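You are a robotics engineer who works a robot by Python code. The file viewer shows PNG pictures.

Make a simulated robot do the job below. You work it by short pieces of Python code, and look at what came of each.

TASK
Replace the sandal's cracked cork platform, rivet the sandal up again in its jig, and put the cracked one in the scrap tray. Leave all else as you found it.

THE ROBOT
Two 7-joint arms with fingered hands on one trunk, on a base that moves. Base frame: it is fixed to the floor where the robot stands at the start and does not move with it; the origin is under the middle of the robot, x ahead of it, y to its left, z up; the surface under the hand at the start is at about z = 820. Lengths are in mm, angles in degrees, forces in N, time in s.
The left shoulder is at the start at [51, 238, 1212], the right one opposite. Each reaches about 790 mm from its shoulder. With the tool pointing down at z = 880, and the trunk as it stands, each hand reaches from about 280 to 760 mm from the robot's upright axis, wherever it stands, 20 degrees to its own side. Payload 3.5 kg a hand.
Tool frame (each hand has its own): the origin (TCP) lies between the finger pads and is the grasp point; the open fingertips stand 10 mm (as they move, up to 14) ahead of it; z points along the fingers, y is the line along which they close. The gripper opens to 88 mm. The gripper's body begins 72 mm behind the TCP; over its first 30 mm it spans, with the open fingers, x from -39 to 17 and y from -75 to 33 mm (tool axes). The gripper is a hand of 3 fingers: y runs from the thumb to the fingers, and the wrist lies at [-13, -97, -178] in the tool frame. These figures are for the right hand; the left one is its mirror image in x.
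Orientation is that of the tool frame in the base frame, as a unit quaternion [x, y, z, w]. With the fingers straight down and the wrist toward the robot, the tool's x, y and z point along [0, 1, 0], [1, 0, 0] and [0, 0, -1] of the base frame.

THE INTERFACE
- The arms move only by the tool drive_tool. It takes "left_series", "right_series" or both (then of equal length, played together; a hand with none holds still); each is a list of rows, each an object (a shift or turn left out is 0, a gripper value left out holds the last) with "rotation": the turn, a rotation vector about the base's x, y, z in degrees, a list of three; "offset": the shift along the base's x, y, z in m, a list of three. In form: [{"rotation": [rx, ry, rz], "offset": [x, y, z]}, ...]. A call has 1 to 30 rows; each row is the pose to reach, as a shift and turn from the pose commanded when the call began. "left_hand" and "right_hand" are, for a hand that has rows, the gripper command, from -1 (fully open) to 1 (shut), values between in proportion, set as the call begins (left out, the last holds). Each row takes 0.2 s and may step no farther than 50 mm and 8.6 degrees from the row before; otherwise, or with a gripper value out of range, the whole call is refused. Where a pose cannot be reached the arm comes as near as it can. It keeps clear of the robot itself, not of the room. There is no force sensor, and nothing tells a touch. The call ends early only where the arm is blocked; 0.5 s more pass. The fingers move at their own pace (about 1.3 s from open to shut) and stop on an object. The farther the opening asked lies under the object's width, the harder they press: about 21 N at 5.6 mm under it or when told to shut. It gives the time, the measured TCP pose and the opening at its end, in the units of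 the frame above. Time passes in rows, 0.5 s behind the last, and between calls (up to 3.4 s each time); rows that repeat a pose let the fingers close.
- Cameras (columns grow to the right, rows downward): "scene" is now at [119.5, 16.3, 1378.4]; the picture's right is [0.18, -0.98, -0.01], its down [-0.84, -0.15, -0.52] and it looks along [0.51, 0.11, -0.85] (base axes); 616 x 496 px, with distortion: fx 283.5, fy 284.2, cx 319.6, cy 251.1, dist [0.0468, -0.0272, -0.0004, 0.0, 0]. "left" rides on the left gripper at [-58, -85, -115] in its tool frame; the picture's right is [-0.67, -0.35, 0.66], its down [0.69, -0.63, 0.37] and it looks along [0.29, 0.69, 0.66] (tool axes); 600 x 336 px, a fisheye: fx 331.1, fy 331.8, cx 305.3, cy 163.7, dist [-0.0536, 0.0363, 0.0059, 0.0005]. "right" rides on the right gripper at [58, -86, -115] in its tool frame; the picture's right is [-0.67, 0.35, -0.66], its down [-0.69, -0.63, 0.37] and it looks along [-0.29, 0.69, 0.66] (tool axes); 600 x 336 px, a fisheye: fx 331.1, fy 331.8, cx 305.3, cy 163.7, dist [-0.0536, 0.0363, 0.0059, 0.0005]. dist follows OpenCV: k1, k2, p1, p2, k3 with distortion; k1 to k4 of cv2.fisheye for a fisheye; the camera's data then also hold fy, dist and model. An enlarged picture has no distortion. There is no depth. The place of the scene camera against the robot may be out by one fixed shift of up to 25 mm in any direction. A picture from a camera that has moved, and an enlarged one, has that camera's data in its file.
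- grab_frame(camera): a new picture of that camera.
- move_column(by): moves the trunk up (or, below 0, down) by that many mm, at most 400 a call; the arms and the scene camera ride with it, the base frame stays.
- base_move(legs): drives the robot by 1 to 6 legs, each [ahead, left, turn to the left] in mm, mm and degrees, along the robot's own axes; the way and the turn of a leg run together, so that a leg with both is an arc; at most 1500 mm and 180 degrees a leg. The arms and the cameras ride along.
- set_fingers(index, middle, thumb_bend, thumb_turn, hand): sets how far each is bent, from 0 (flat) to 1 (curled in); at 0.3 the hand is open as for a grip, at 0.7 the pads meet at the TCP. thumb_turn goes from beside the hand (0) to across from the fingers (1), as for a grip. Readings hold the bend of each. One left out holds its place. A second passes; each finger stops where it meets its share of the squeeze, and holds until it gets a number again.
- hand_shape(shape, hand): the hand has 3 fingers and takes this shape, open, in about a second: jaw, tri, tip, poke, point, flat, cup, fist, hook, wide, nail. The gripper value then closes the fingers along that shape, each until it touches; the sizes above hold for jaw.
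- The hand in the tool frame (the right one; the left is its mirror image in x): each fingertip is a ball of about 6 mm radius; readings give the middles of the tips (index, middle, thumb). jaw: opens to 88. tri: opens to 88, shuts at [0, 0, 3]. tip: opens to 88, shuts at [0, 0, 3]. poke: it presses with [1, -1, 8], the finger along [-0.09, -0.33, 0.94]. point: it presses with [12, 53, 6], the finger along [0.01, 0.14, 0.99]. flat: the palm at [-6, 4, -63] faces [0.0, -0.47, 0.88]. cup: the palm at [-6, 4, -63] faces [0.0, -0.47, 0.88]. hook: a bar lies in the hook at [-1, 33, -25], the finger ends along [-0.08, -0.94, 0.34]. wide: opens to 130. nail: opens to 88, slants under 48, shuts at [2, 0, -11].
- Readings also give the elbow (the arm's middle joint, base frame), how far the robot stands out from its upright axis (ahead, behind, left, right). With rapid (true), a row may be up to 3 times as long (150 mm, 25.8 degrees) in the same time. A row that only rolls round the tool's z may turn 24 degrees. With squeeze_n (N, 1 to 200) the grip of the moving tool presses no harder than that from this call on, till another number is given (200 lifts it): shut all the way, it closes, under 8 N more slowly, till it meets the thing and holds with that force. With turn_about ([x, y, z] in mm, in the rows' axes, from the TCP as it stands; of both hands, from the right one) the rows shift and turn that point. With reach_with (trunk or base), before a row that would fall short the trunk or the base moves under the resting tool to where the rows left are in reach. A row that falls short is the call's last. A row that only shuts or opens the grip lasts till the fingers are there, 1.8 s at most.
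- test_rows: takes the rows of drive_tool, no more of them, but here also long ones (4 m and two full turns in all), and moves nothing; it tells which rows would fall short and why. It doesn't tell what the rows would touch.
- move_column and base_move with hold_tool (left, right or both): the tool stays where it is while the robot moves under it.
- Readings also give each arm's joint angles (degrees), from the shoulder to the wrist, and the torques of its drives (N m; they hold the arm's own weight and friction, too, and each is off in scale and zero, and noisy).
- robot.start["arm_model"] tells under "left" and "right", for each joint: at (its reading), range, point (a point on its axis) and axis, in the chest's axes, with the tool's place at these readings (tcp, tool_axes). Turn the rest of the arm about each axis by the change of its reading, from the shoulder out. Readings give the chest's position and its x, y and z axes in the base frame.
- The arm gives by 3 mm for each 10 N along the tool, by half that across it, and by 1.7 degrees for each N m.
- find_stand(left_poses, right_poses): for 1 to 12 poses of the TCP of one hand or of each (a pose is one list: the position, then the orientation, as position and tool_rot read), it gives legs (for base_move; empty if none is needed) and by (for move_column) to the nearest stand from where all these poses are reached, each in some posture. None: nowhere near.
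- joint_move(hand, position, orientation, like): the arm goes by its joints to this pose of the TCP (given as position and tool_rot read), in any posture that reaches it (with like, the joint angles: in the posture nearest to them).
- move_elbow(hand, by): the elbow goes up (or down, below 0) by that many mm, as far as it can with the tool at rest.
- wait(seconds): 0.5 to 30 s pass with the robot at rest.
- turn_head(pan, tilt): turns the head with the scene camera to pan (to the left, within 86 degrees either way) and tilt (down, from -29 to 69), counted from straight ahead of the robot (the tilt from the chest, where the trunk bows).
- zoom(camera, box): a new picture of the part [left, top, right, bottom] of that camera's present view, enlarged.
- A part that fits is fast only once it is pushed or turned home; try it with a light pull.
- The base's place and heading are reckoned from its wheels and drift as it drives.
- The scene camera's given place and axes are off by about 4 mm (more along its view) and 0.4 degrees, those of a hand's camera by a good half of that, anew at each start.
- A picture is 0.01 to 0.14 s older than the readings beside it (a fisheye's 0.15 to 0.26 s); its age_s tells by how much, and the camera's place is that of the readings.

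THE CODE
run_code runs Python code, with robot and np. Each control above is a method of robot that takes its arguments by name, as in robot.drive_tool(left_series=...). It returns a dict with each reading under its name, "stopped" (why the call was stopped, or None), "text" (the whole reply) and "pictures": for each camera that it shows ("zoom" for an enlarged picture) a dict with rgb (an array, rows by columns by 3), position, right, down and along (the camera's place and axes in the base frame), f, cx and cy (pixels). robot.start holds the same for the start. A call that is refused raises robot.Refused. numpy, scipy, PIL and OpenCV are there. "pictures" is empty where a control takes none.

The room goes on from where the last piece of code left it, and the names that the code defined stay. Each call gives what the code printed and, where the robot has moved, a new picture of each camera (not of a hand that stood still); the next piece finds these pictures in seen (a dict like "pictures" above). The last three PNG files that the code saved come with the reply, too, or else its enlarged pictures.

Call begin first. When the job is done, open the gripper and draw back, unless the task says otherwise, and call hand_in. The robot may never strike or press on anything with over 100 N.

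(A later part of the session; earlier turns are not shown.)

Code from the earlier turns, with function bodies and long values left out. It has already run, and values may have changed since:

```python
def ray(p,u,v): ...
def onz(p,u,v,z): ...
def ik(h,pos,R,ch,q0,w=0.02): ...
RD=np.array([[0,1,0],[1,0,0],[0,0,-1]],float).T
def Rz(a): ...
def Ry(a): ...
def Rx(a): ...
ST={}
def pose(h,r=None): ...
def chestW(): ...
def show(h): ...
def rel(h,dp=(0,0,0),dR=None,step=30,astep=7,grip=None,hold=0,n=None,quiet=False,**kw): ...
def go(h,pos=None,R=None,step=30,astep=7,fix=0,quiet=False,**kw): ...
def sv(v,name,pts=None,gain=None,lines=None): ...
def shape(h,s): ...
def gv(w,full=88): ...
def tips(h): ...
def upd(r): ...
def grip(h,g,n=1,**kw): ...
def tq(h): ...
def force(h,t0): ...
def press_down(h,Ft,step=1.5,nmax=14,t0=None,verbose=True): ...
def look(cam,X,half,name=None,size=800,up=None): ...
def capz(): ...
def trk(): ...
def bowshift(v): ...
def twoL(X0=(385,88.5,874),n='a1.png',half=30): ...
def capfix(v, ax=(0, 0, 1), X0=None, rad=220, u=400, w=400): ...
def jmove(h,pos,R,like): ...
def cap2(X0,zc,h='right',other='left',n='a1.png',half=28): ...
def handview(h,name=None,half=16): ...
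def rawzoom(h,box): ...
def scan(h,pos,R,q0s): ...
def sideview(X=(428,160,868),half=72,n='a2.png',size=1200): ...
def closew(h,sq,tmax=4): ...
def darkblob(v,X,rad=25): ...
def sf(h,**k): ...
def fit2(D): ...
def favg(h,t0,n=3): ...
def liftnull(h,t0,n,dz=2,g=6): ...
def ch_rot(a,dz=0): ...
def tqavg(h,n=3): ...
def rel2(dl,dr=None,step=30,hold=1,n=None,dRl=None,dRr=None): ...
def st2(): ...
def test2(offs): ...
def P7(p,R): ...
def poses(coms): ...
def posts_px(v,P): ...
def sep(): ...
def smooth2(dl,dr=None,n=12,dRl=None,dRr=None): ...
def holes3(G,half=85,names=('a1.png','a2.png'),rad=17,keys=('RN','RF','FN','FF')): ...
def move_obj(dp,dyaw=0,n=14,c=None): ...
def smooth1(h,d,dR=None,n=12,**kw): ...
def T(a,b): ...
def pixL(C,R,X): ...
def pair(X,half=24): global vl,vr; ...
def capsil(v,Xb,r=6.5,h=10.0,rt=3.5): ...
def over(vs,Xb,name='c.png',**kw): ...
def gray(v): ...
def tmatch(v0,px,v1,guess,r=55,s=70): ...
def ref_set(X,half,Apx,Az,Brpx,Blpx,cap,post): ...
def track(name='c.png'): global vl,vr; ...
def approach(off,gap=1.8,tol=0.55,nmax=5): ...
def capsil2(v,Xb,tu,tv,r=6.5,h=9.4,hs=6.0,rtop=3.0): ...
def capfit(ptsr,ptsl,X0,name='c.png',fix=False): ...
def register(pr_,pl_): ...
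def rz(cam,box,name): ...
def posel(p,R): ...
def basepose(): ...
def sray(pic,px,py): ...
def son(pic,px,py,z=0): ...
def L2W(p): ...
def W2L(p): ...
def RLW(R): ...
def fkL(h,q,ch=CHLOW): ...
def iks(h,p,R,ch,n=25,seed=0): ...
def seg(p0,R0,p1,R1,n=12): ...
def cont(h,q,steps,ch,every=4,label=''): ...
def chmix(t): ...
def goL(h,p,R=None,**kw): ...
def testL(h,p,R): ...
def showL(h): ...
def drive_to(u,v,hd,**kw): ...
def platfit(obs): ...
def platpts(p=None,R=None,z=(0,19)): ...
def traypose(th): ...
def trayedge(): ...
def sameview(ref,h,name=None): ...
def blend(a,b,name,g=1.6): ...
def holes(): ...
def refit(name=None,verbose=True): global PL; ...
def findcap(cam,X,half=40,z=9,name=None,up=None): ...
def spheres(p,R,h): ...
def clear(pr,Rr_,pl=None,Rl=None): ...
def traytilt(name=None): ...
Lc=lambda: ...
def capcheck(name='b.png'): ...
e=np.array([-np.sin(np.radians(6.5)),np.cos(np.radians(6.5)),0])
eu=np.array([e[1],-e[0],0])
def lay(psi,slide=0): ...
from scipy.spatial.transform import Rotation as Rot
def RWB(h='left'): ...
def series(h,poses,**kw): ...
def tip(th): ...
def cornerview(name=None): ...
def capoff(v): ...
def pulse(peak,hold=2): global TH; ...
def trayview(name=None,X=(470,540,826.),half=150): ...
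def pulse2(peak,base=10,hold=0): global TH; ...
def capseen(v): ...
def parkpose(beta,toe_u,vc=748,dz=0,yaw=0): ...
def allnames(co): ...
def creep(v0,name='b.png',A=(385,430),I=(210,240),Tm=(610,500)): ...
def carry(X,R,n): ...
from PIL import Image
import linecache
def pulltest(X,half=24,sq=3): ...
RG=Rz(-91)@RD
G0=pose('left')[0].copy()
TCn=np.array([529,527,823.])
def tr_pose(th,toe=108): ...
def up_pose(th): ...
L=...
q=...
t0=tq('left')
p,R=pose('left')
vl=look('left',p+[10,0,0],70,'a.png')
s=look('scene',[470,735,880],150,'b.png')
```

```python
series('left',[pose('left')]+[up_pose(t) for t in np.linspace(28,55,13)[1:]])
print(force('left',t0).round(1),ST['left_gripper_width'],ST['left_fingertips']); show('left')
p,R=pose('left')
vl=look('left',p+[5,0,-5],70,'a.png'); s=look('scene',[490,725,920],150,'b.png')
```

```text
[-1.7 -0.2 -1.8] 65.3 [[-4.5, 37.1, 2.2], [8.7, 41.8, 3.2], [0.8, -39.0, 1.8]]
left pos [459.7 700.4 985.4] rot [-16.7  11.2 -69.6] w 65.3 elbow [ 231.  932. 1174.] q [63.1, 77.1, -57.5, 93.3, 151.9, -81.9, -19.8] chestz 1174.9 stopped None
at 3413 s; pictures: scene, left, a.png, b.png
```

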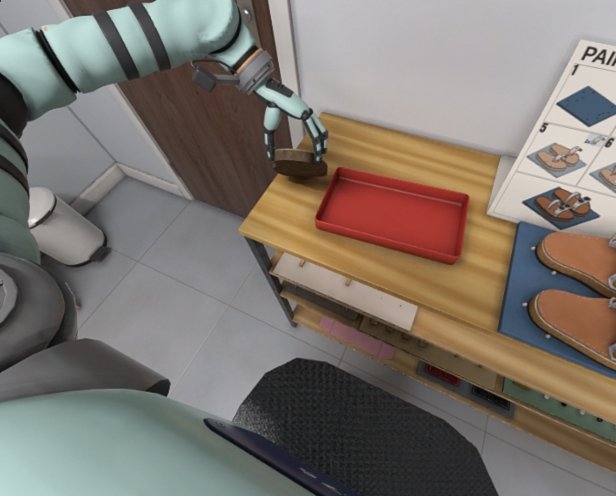

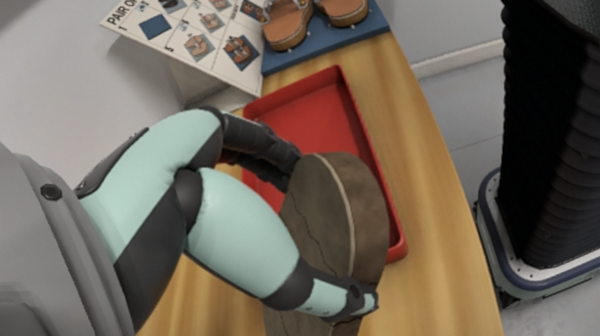

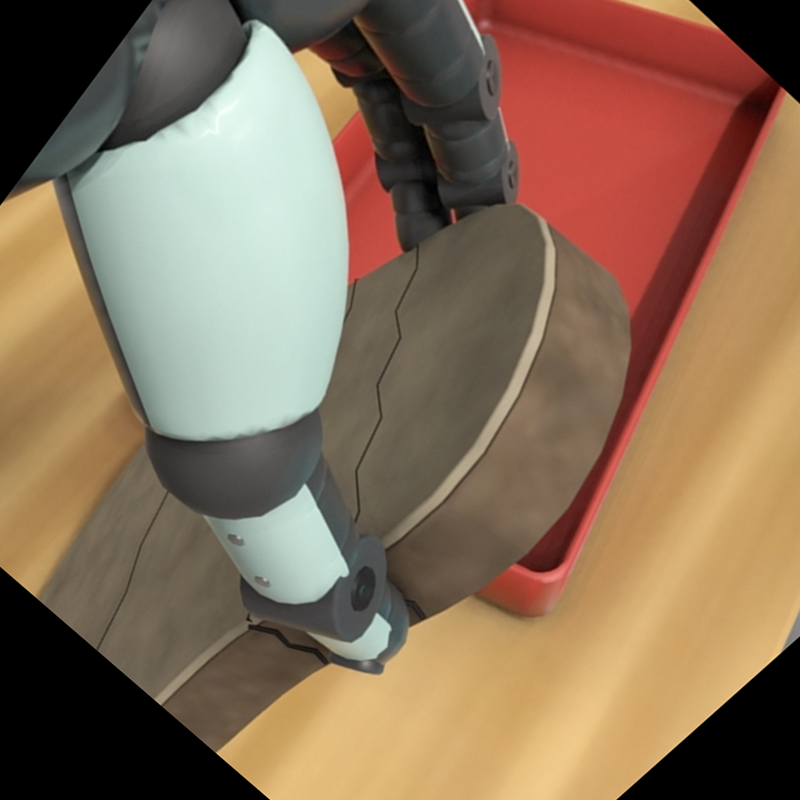

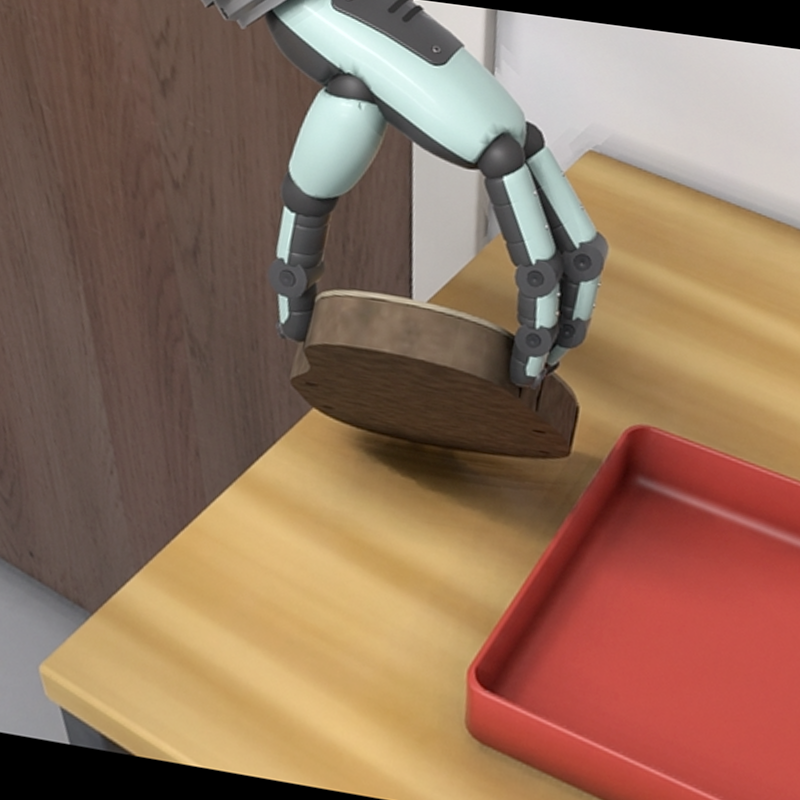

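```python
P80,R80=up_pose(80)
series('left',[pose('left')]+[up_pose(t) for t in np.linspace(55,80,13)[1:]]+[(P80+[0,0,z],R80) for z in (2,4,7,10,12)])
print(force('left',t0).round(1),ST['left_gripper_width'],ST['left_fingertips']); show('left')
p,R=pose('left')
vl=look('left',p+[0,0,-5],70,'a.png'); s=look('scene',[520,735,935],150,'b.png')
```

```text
[-1.  -1.1 -2.8] 67.2 [[-6.4, 38.2, 4.3], [9.9, 40.9, 4.0], [0.8, -39.0, 1.8]]
left pos [ 521.8  724.4 1027. ] rot [-26.7  10.9 -45. ] w 67.2 elbow [ 239.  924. 1185.] q [67.8, 76.1, -58.1, 80.2, 154.9, -79.7, -3.9] chestz 1174.9 stopped None
at 3418 s; pictures: scene, left, a.png, b.png
```

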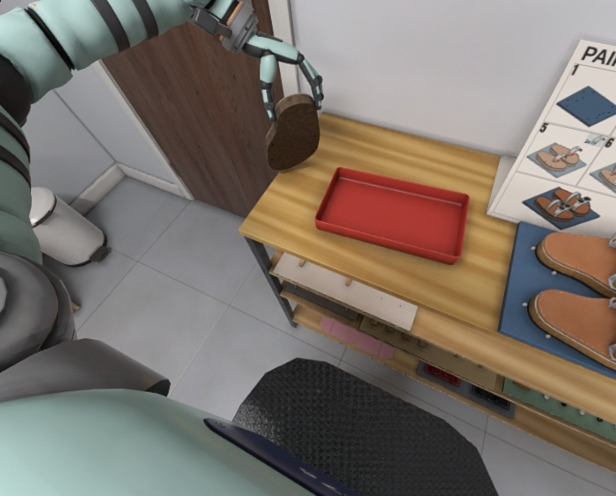

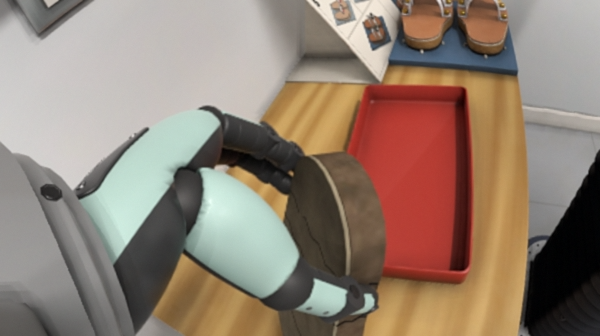

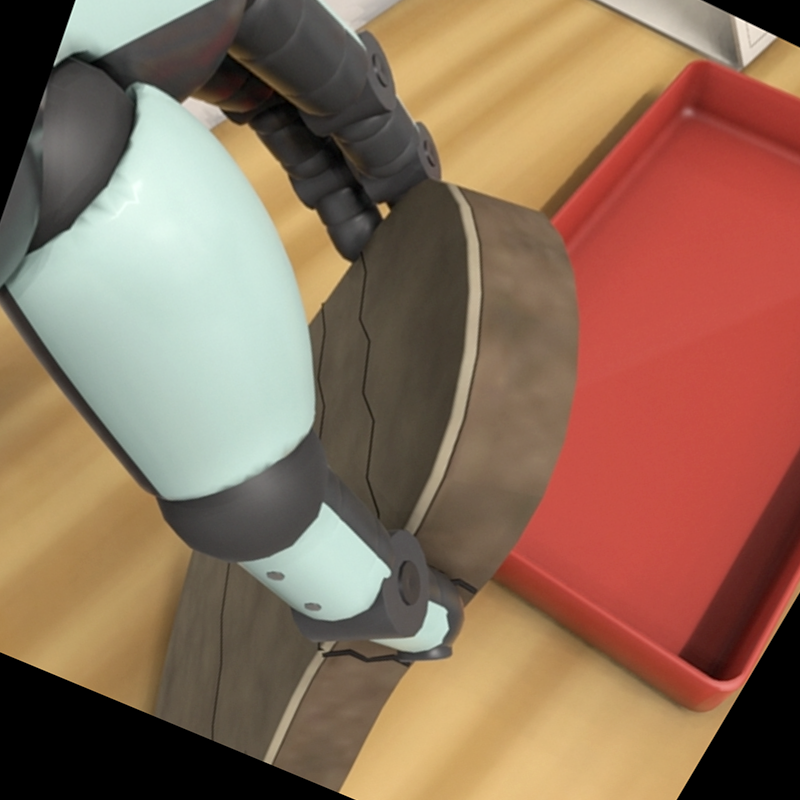

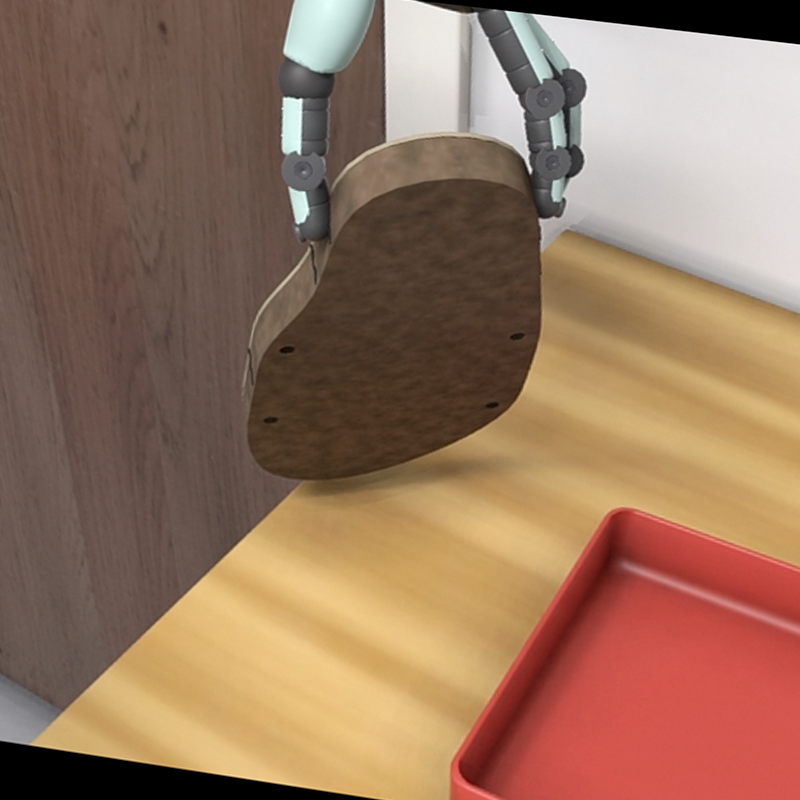

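```python
smooth1('left',[0,0,52],n=7)
p,R=pose('left'); Pt=TCn+e*38; Pt[2]=1075; Rt=tr_pose(80)[1]
smooth1('left',Pt-p,dR=Rt@R.T,n=22)
print(ST['left_gripper_width'],ST['left_fingertips'])
p,R=pose('left')
vl=look('left',p+[0,20,-60],110,'a.png'); s=look('scene',[525,580,950],190,'b.png')
```

```text
left pos [ 522.3  723.9 1080.2] rot [-26.7  10.9 -45. ] w 66.7 elbow [ 239.  923. 1211.] q [74.0, 77.7, -58.8, 79.4, 158.2, -85.0, 1.6] chestz 1175.8 stopped None
left pos [ 522.9  565.9 1074.5] rot [-27.9  -1.6   6.3] w 64.8 elbow [ 268.  896. 1248.] q [90.1, 73.4, -75.4, 119.4, 80.9, -61.1, 110.9] chestz 1179.2 stopped None
64.8 [[-6.6, 37.9, 2.7], [10.1, 40.4, 3.1], [-0.1, -39.2, 1.8]]
at 3425 s; pictures: scene, left, a.png, b.png
```

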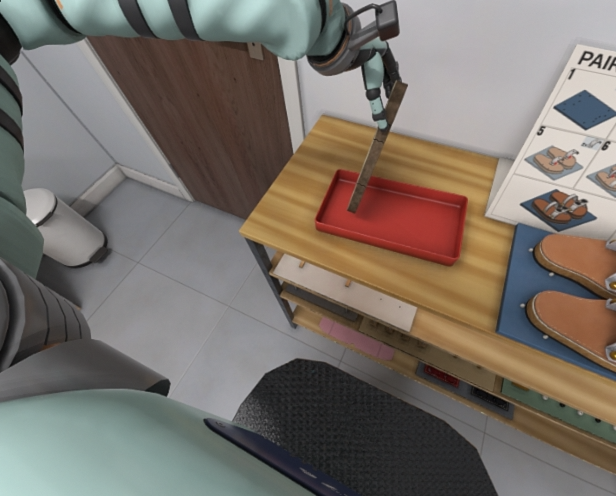

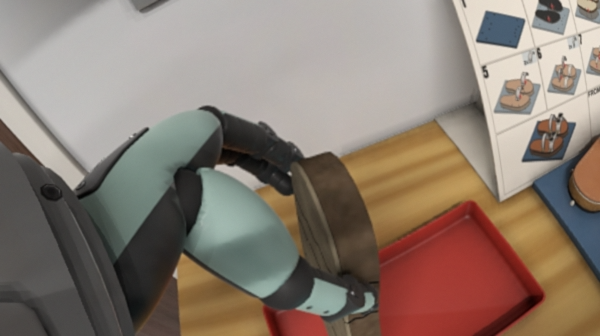

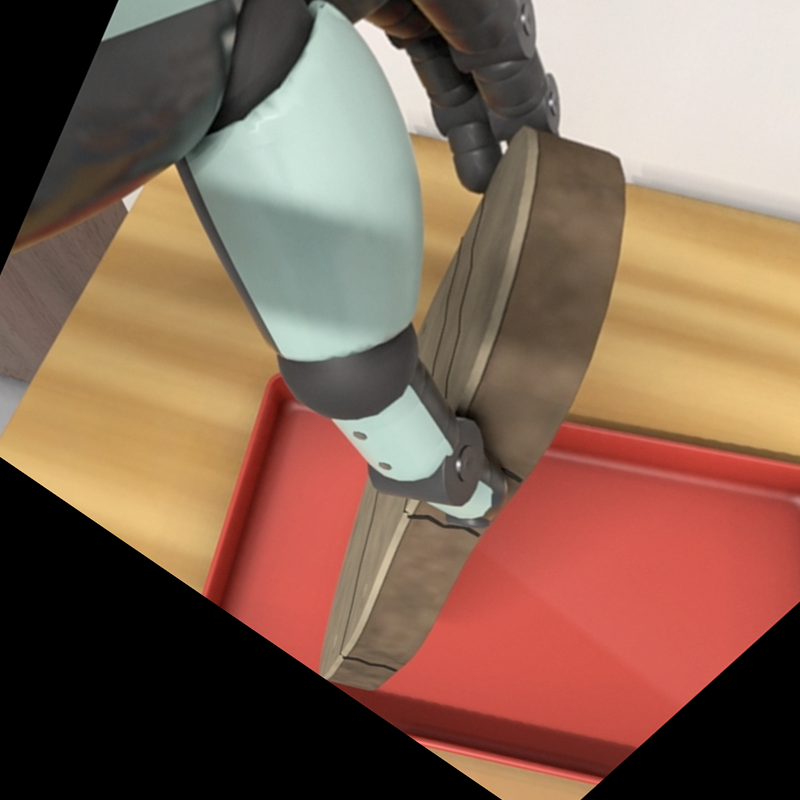

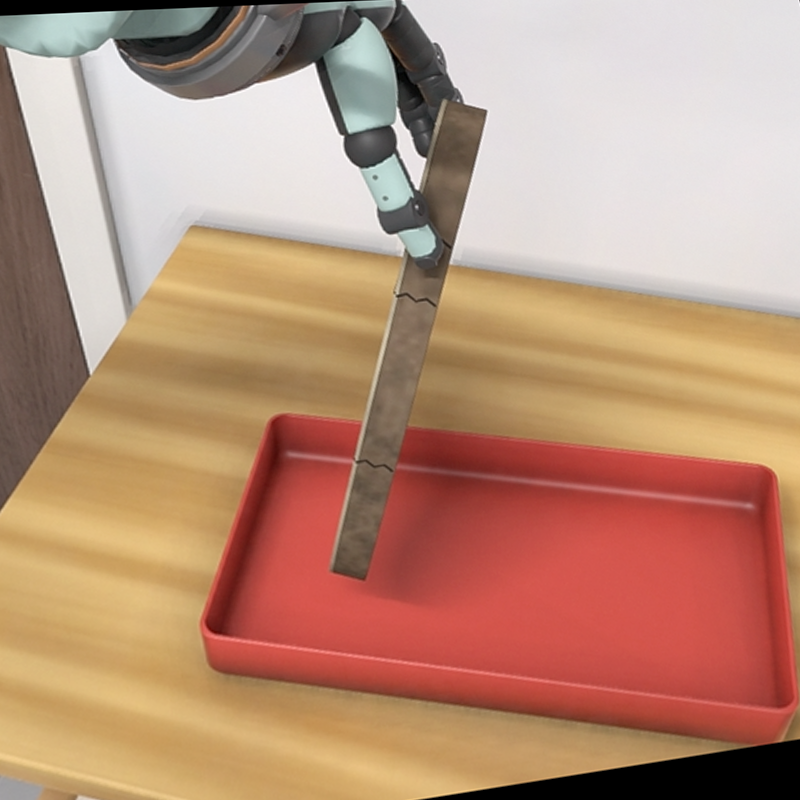

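```python
cs_=[onz(s,*q,855) for q in ((272,413),(775,464),(797,708),(200,632))]; print(np.round(cs_,1))
TCn=np.mean(cs_,0); TCn[2]=823
o,d=ray(s,366,580); toe=o+d*((490-o[0])/d[0]); print('toe',toe.round(1),(toe-TCn)@e,'pinch',(p-TCn)@e,(p-TCn)@eu,TCn)
th0=np.degrees(np.arctan2(p[2]-toe[2],(toe-p)@e)); print(th0,np.hypot(p[2]-toe[2],(toe-p)@e))
P1,R1=tr_pose(76,toe=106); R1=Rt
smooth1('left',P1+[0,0,14]-p,n=8)
t0=tq('left')
series('left',[pose('left')]+[(P1+[0,0,z],R1) for z in (10,6,3,0)]+[tr_pose(t,106) for t in np.linspace(76,55,12)[1:]])
print(force('left',t0).round(1),ST['left_gripper_width'],ST['left_fingertips']); show('left')
p,R=pose('left')
vl=look('left',p+[0,20,-40],100,'a.png'); s=look('scene',[525,550,900],190,'b.png')
```

```text
[[591.2 673.8 855. ]
 [620.9 387.8 855. ]
 [465.1 374.6 855. ]
 [437.2 659.1 855. ]]
toe [490.  589.1 851.7] 69.25805344063522 pinch 42.44236751432635 -0.8574793475784708 [528.6  523.84 823.  ]
83.13742862293277 224.4210333577138
left pos [ 521.9  592.  1028.5] rot [-27.9  -1.6   6.1] w 64.8 elbow [ 255.  907. 1233.] q [83.4, 75.8, -77.4, 120.3, 72.1, -54.3, 109.4] chestz 1181.4 stopped None
[-0.7 -0.5 -0.4] 63.9 [[-5.0, 37.0, 2.8], [9.4, 39.5, 4.0], [0.0, -37.0, 3.2]]
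left pos [528.4 526.3 990.3] rot [-19.   -1.2   6.6] w 63.9 elbow [ 315.  849. 1211.] q [86.6, 58.8, -81.0, 115.0, 69.9, -71.0, 121.1] chestz 1181.9 stopped None
at 3431 s; pictures: scene, left, a.png, b.png
```

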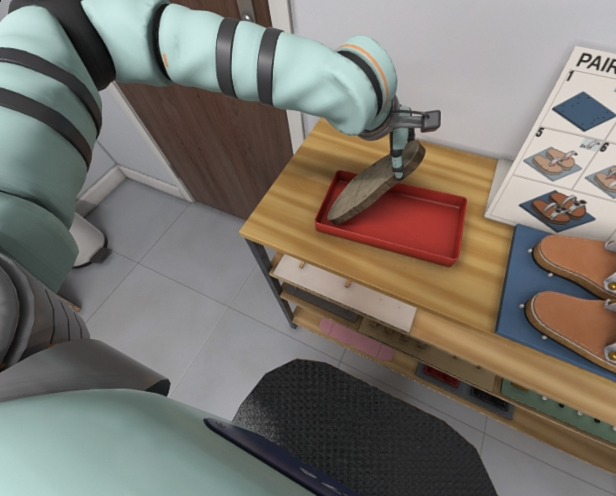

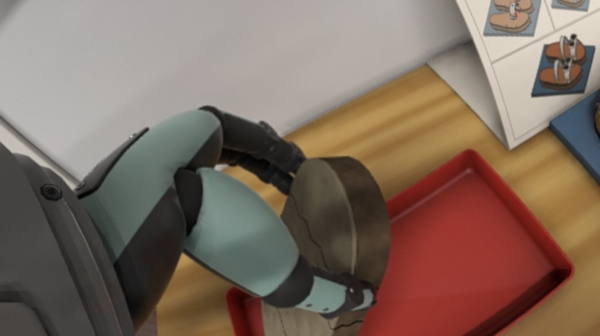

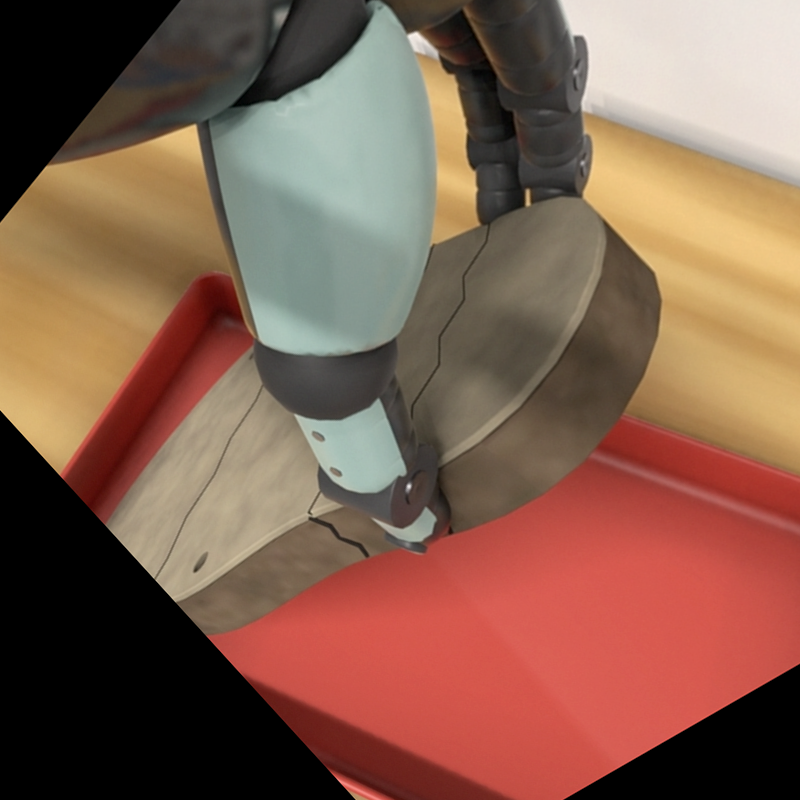

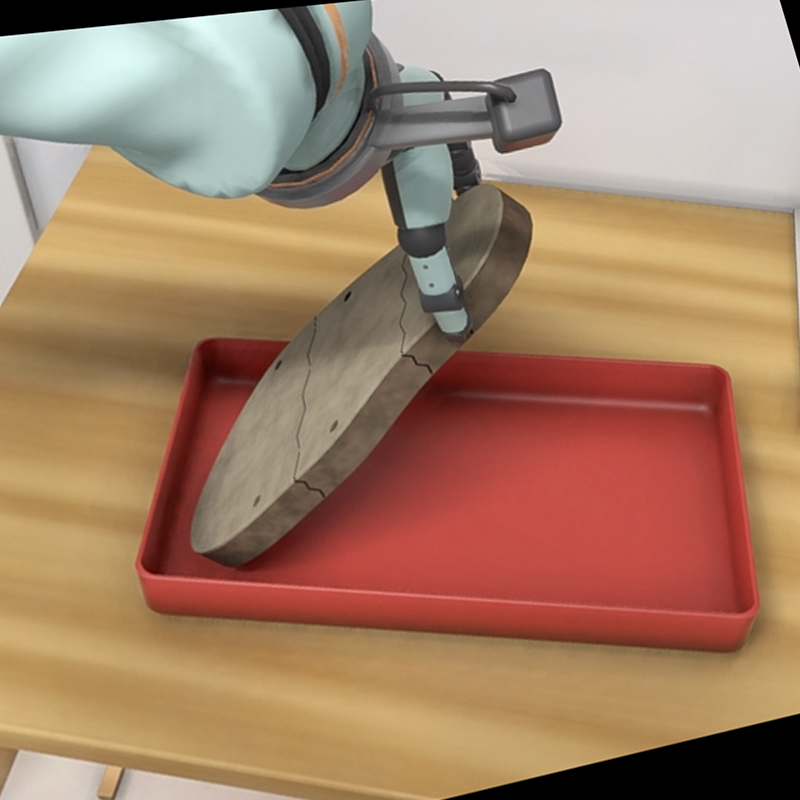

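```python
toe=onz(s,232,566,823); print('toe',(toe-TCn)@e,(toe-TCn)@eu)
ths=np.linspace(55,4,24)[1:]
series('left',[pose('left')]+[tr_pose(t,106+6*(55-t)/51) for t in ths])
print(force('left',t0).round(1),ST['left_gripper_width'],ST['left_fingertips']); show('left')
p,R=pose('left')
vl=look('left',p+[0,0,-5],85,'a.png'); s=look('scene',[525,520,860],190,'b.png')
```

```text
toe 107.37508670728977 -47.72510887047959
[ 2.5 -1.9 -5.3] 63.3 [[-6.0, 36.3, 3.0], [9.4, 39.5, 4.0], [0.0, -37.0, 3.2]]
left pos [537.4 444.6 848.5] rot [-1.6 -0.1  6.7] w 63.3 elbow [ 369.  708. 1136.] q [83.8, 27.6, -92.0, 89.4, 65.1, -83.3, 126.3] chestz 1179.5 stopped None
at 3437 s; pictures: scene, left, a.png, b.png
```

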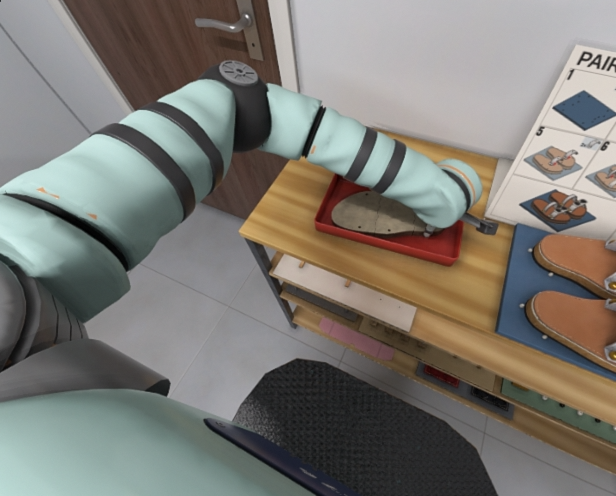

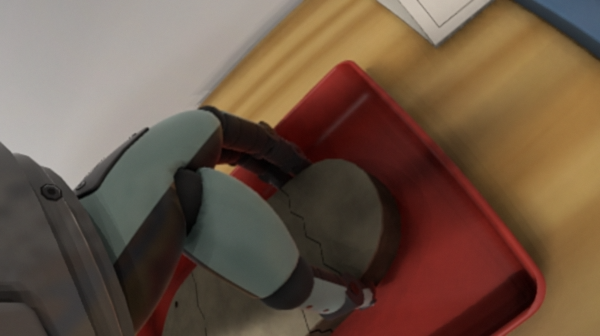

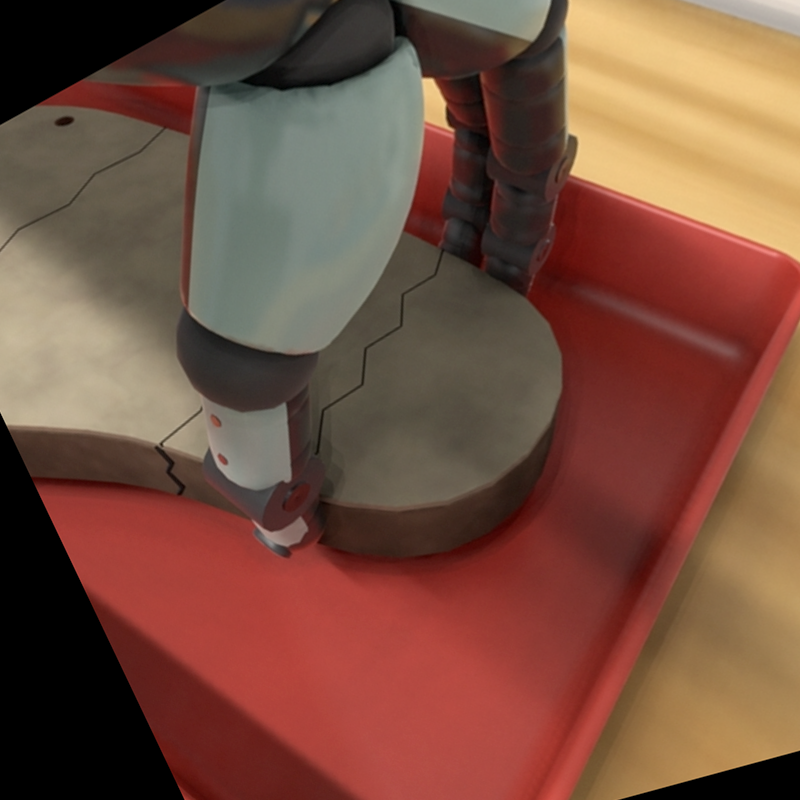

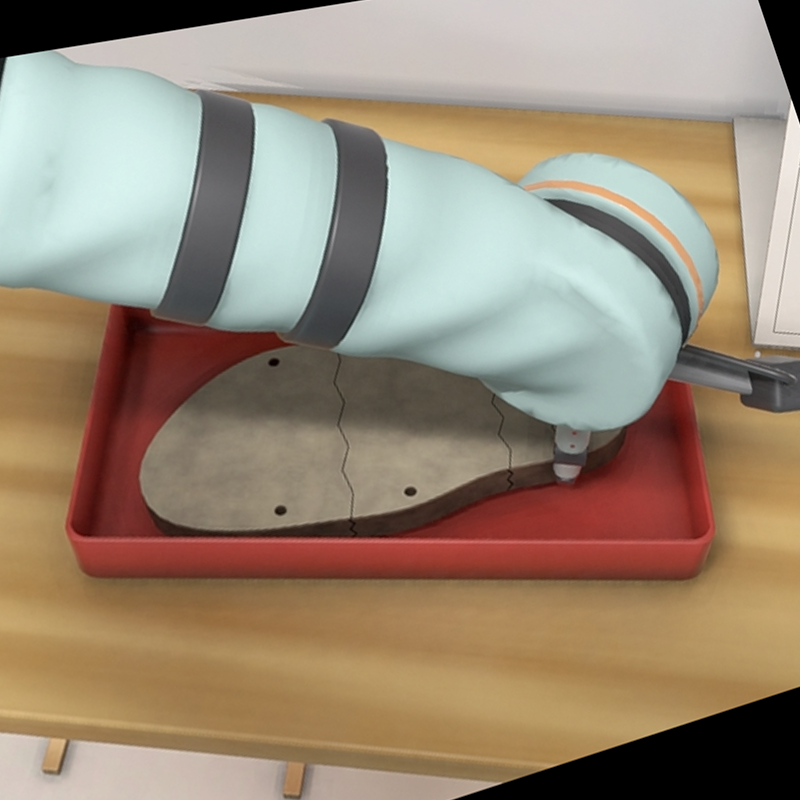

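```python
rel('left',[0,0,-7],n=4,quiet=True)
t0=tq('left')
press_down('left',2.5,step=1.6,nmax=6,t0=t0)
grip('left',gv(84),n=3,squeeze_n=12)
rel('left',[0,0,45],step=8,quiet=True)
rel('left',[0,0,70],step=15)
vl=look('left',TCn+[0,0,15],150,'a.png')
```

```text
left 0 [538.1 445.2 841.8] [0.2 0.  0.1]
  left 1 [536.3 445.  838.9] [-0.5  0.3  1.4]
  left 2 [536.7 444.8 838.9] [-0.4  0.3  2.9]
grip -0.909 w 80.6 [0.32, 0.31, 0.36, 0.97] [[-5.1, 48.3, 3.1], [9.2, 48.2, 3.9], [0.0, -49.0, 1.4]] [538. 445. 838.]
left pos [537.6 443.7 953.4] rot [-1.7  0.   6.7] w 80.6 elbow [ 367.  719. 1207.] q [94.6, 33.8, -87.7, 97.0, 79.9, -90.2, 125.5] chestz 1181.1 stopped None
at 3447 s; pictures: scene, left, a.png
```

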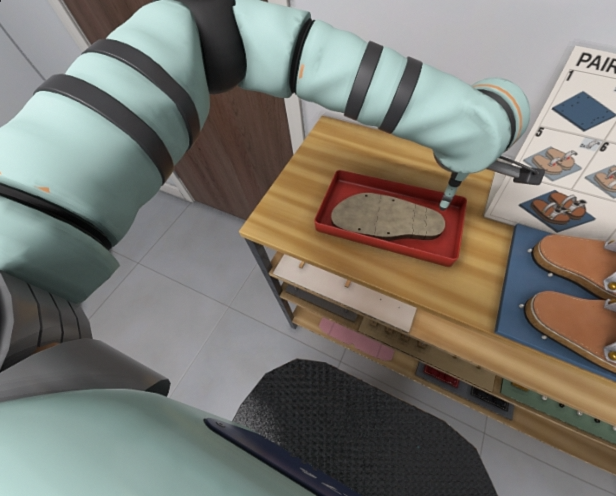

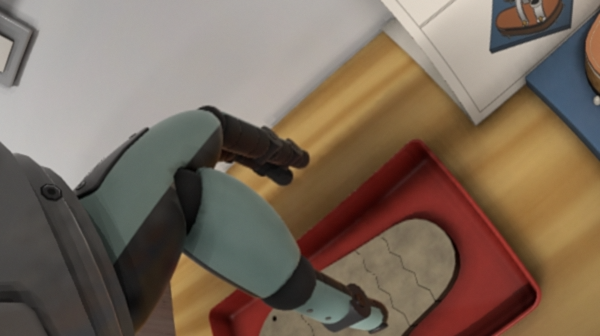

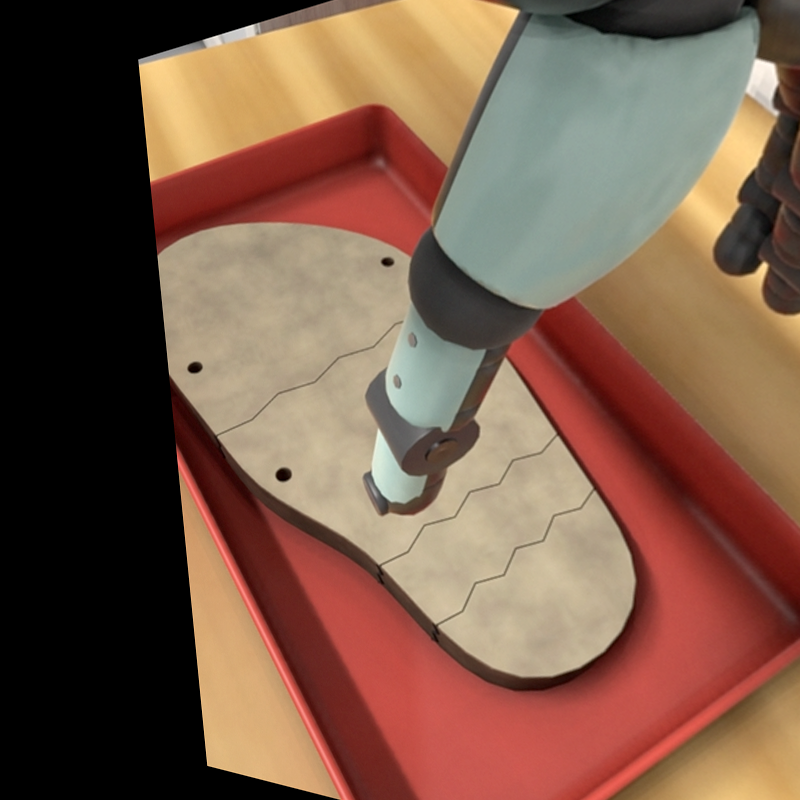

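```python
go('left',np.array([440,620,1010.]),Rz(-25)@RD,step=25,quiet=True)
go('left',np.array([330,760,1010.]),Rz(-45)@RD,step=25)
shape('right','jaw'); grip('right',-1,n=2,squeeze_n=200); grip('left',-1,n=2,squeeze_n=200)
ims=[]
for pan,tilt in ((5,52),(-45,45)):
    upd(robot.turn_head(pan=pan,tilt=tilt)); g=robot.grab_frame(camera='scene'); ims.append(np.asarray(g['pictures']['scene']['rgb']).astype(np.uint8))
Image.fromarray(np.hstack(ims)).resize((1848,744),Image.LANCZOS).save('a.png')
Image.fromarray(np.asarray(robot.start['pictures']['scene']['rgb']).astype(np.uint8)).resize((1232,992),Image.LANCZOS).save('b.png')
```

```text
left pos [ 329.6  759.1 1009.6] rot [  0.1   0.2 -44.9] w 80.6 elbow [  31.  955. 1295.] q [78.0, 122.2, -86.6, 139.6, 120.4, -37.4, -12.0] chestz 1180.3 stopped None
jaw 78.6 [0.33, 0.36, 0.36, 0.98] [[3.9, 45.9, 3.7], [-8.7, 42.5, 4.4], [0.7, -49.1, 2.1]]
grip -1 w 86.9 [0.31, 0.3, 0.3, 0.97] [[5.1, 47.4, 3.2], [-8.5, 49.6, 2.8], [-0.1, -50.0, 1.1]] [ 330.7   58.5 1039.8]
grip -1 w 86.9 [0.31, 0.3, 0.3, 0.97] [[-5.1, 48.3, 3.1], [9.0, 50.5, 4.2], [0.0, -50.9, 1.4]] [ 329.5  759.3 1010.1]
at 3459 s; pictures: scene, right, left, a.png, b.png
```

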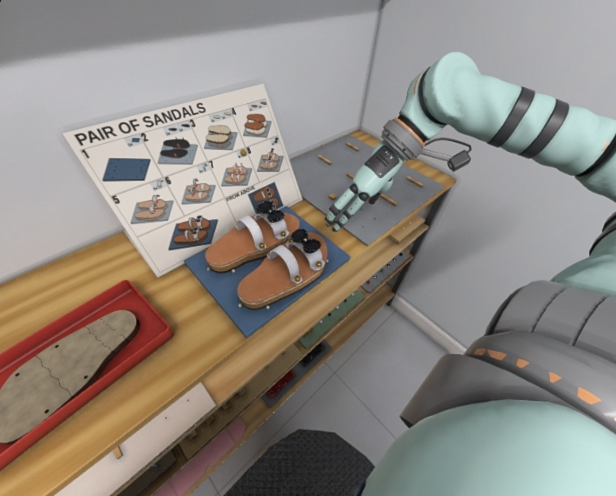

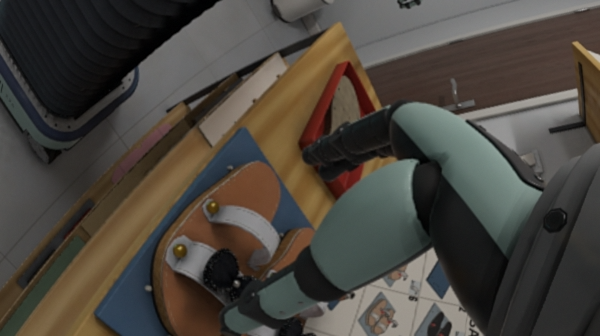

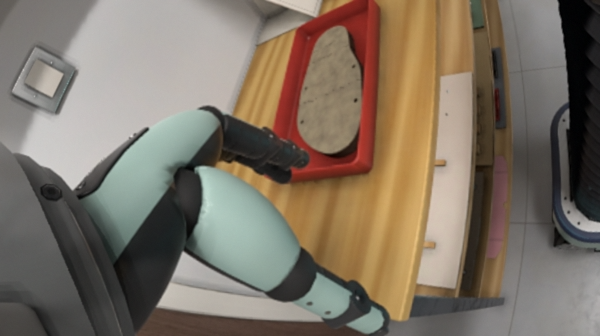

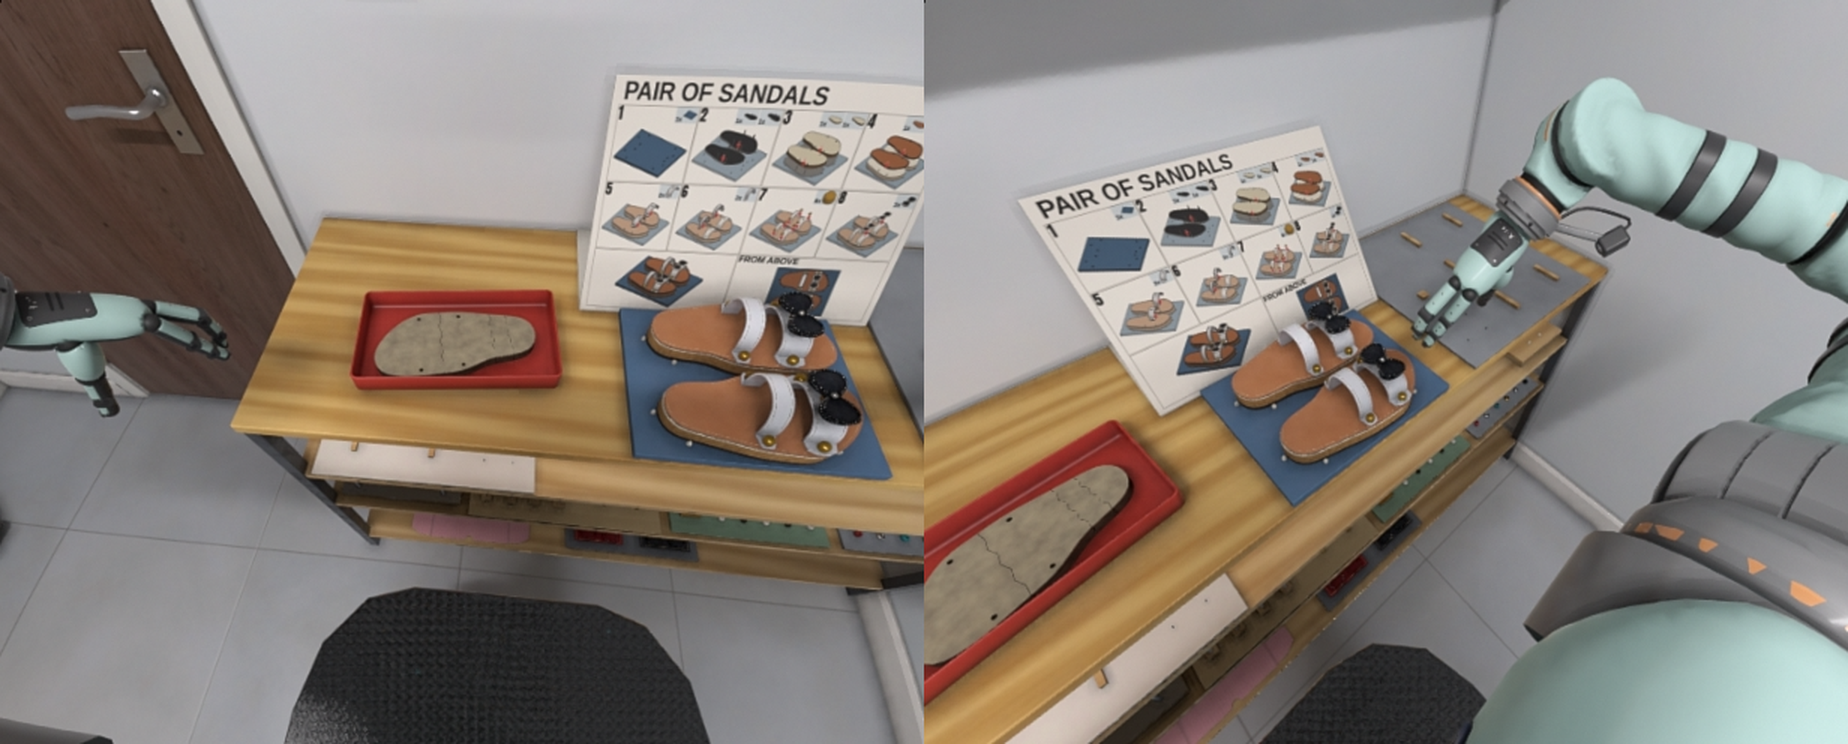

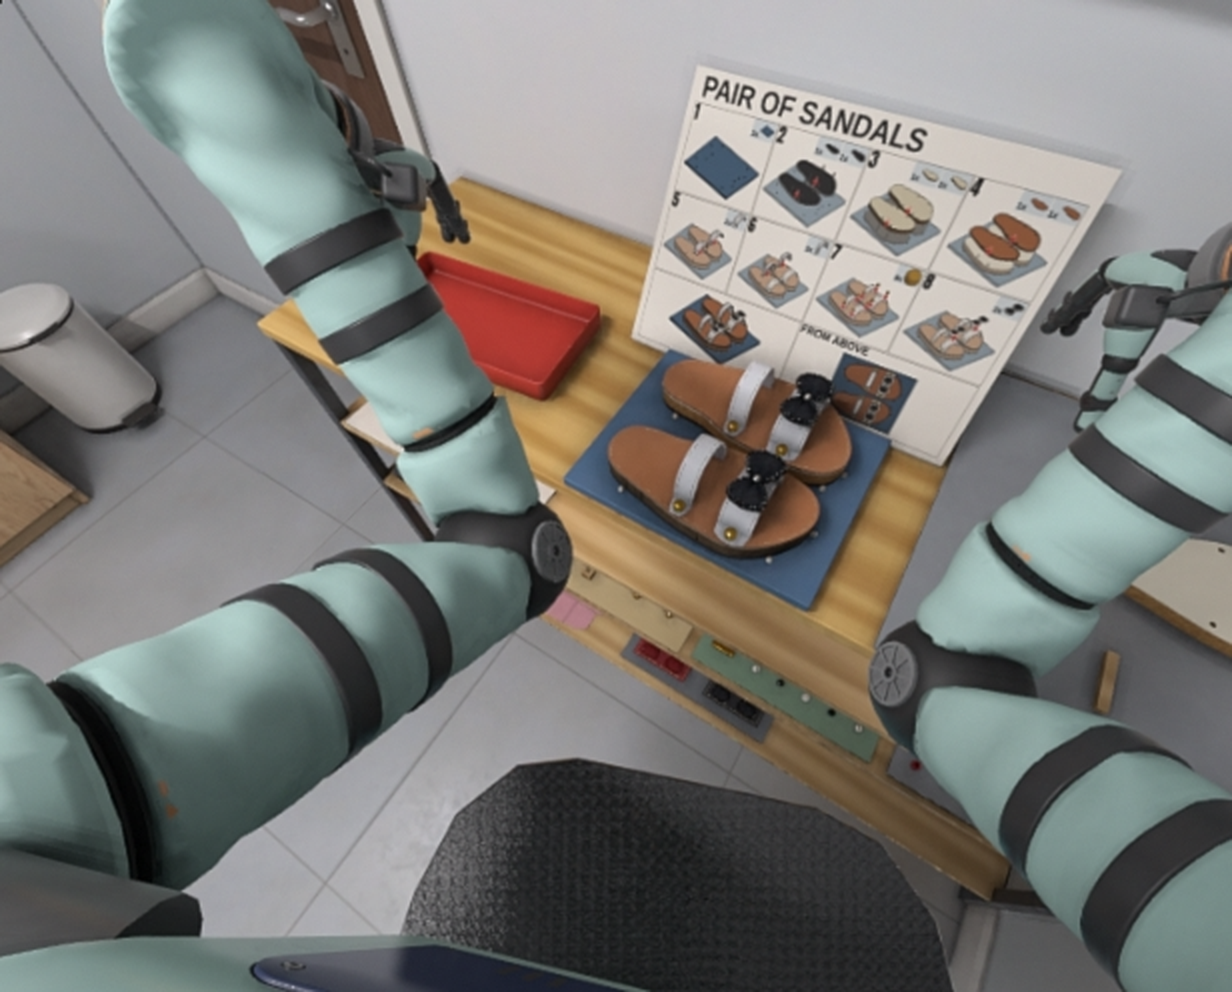

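```python
upd(robot.turn_head(pan=-15,tilt=55)); upd(robot.wait(seconds=3))
s=look('scene',[460,140,860],150,'a.png')
s2=look('scene',[528,524,840],180,'b.png')
s3=look('right',[430,130,860],130,'c.png')
show('left'); show('right')
```

```text
left pos [ 329.8  758.7 1011. ] rot [  0.1   0.2 -44.9] w 86.9 elbow [  31.  955. 1295.] q [78.0, 122.2, -86.5, 139.6, 120.6, -37.6, -11.9] chestz 1180.3 stopped None
right pos [ 330.7   58.5 1039.8] rot [-11.8 -12.3  89.6] w 86.9 elbow [  16. -102. 1186.] q [-29.5, 86.5, 40.7, 118.4, 150.2, -85.3, -55.5] chestz 1180.3 stopped None
at 3464 s; pictures: scene, a.png, b.png, c.png
```

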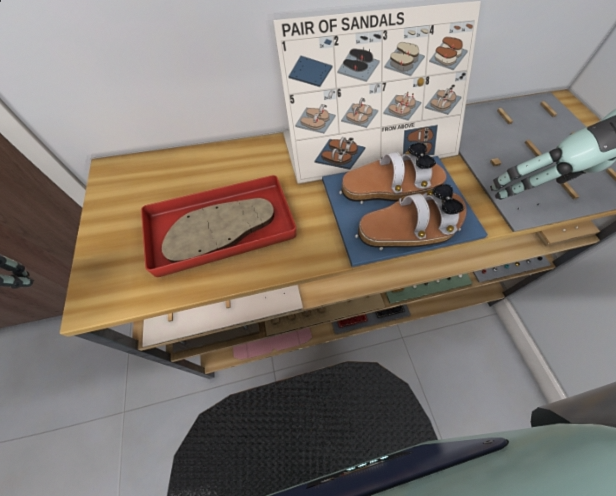

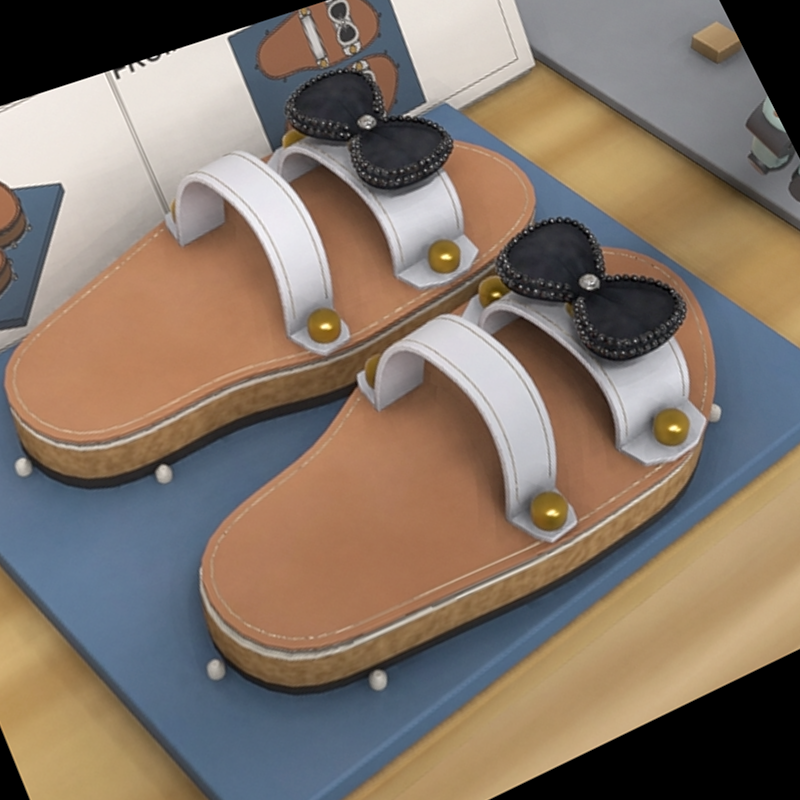

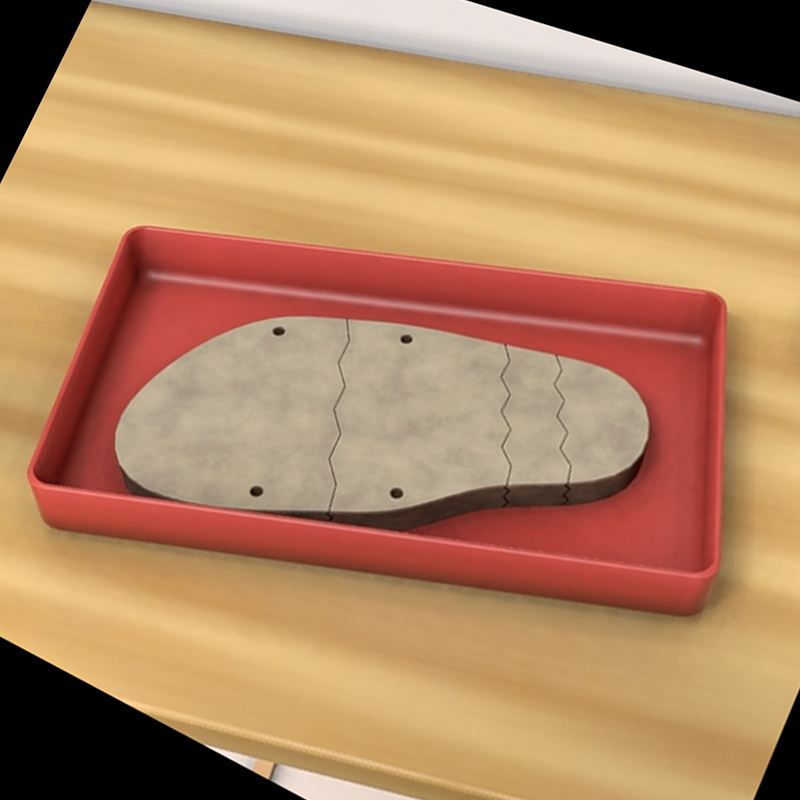

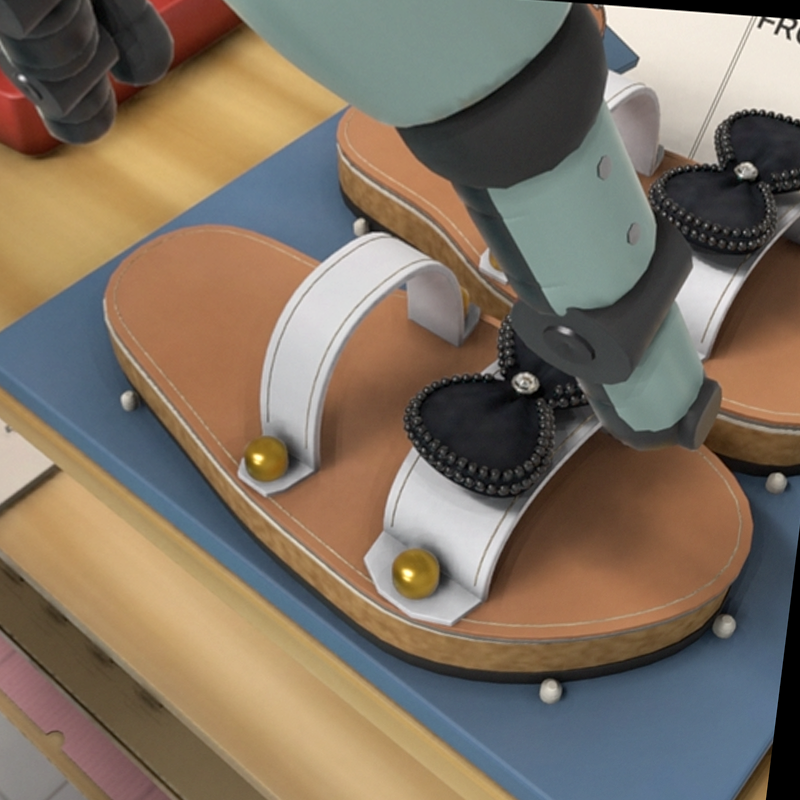

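Request:
hand_in()

```text
Handed in.
```

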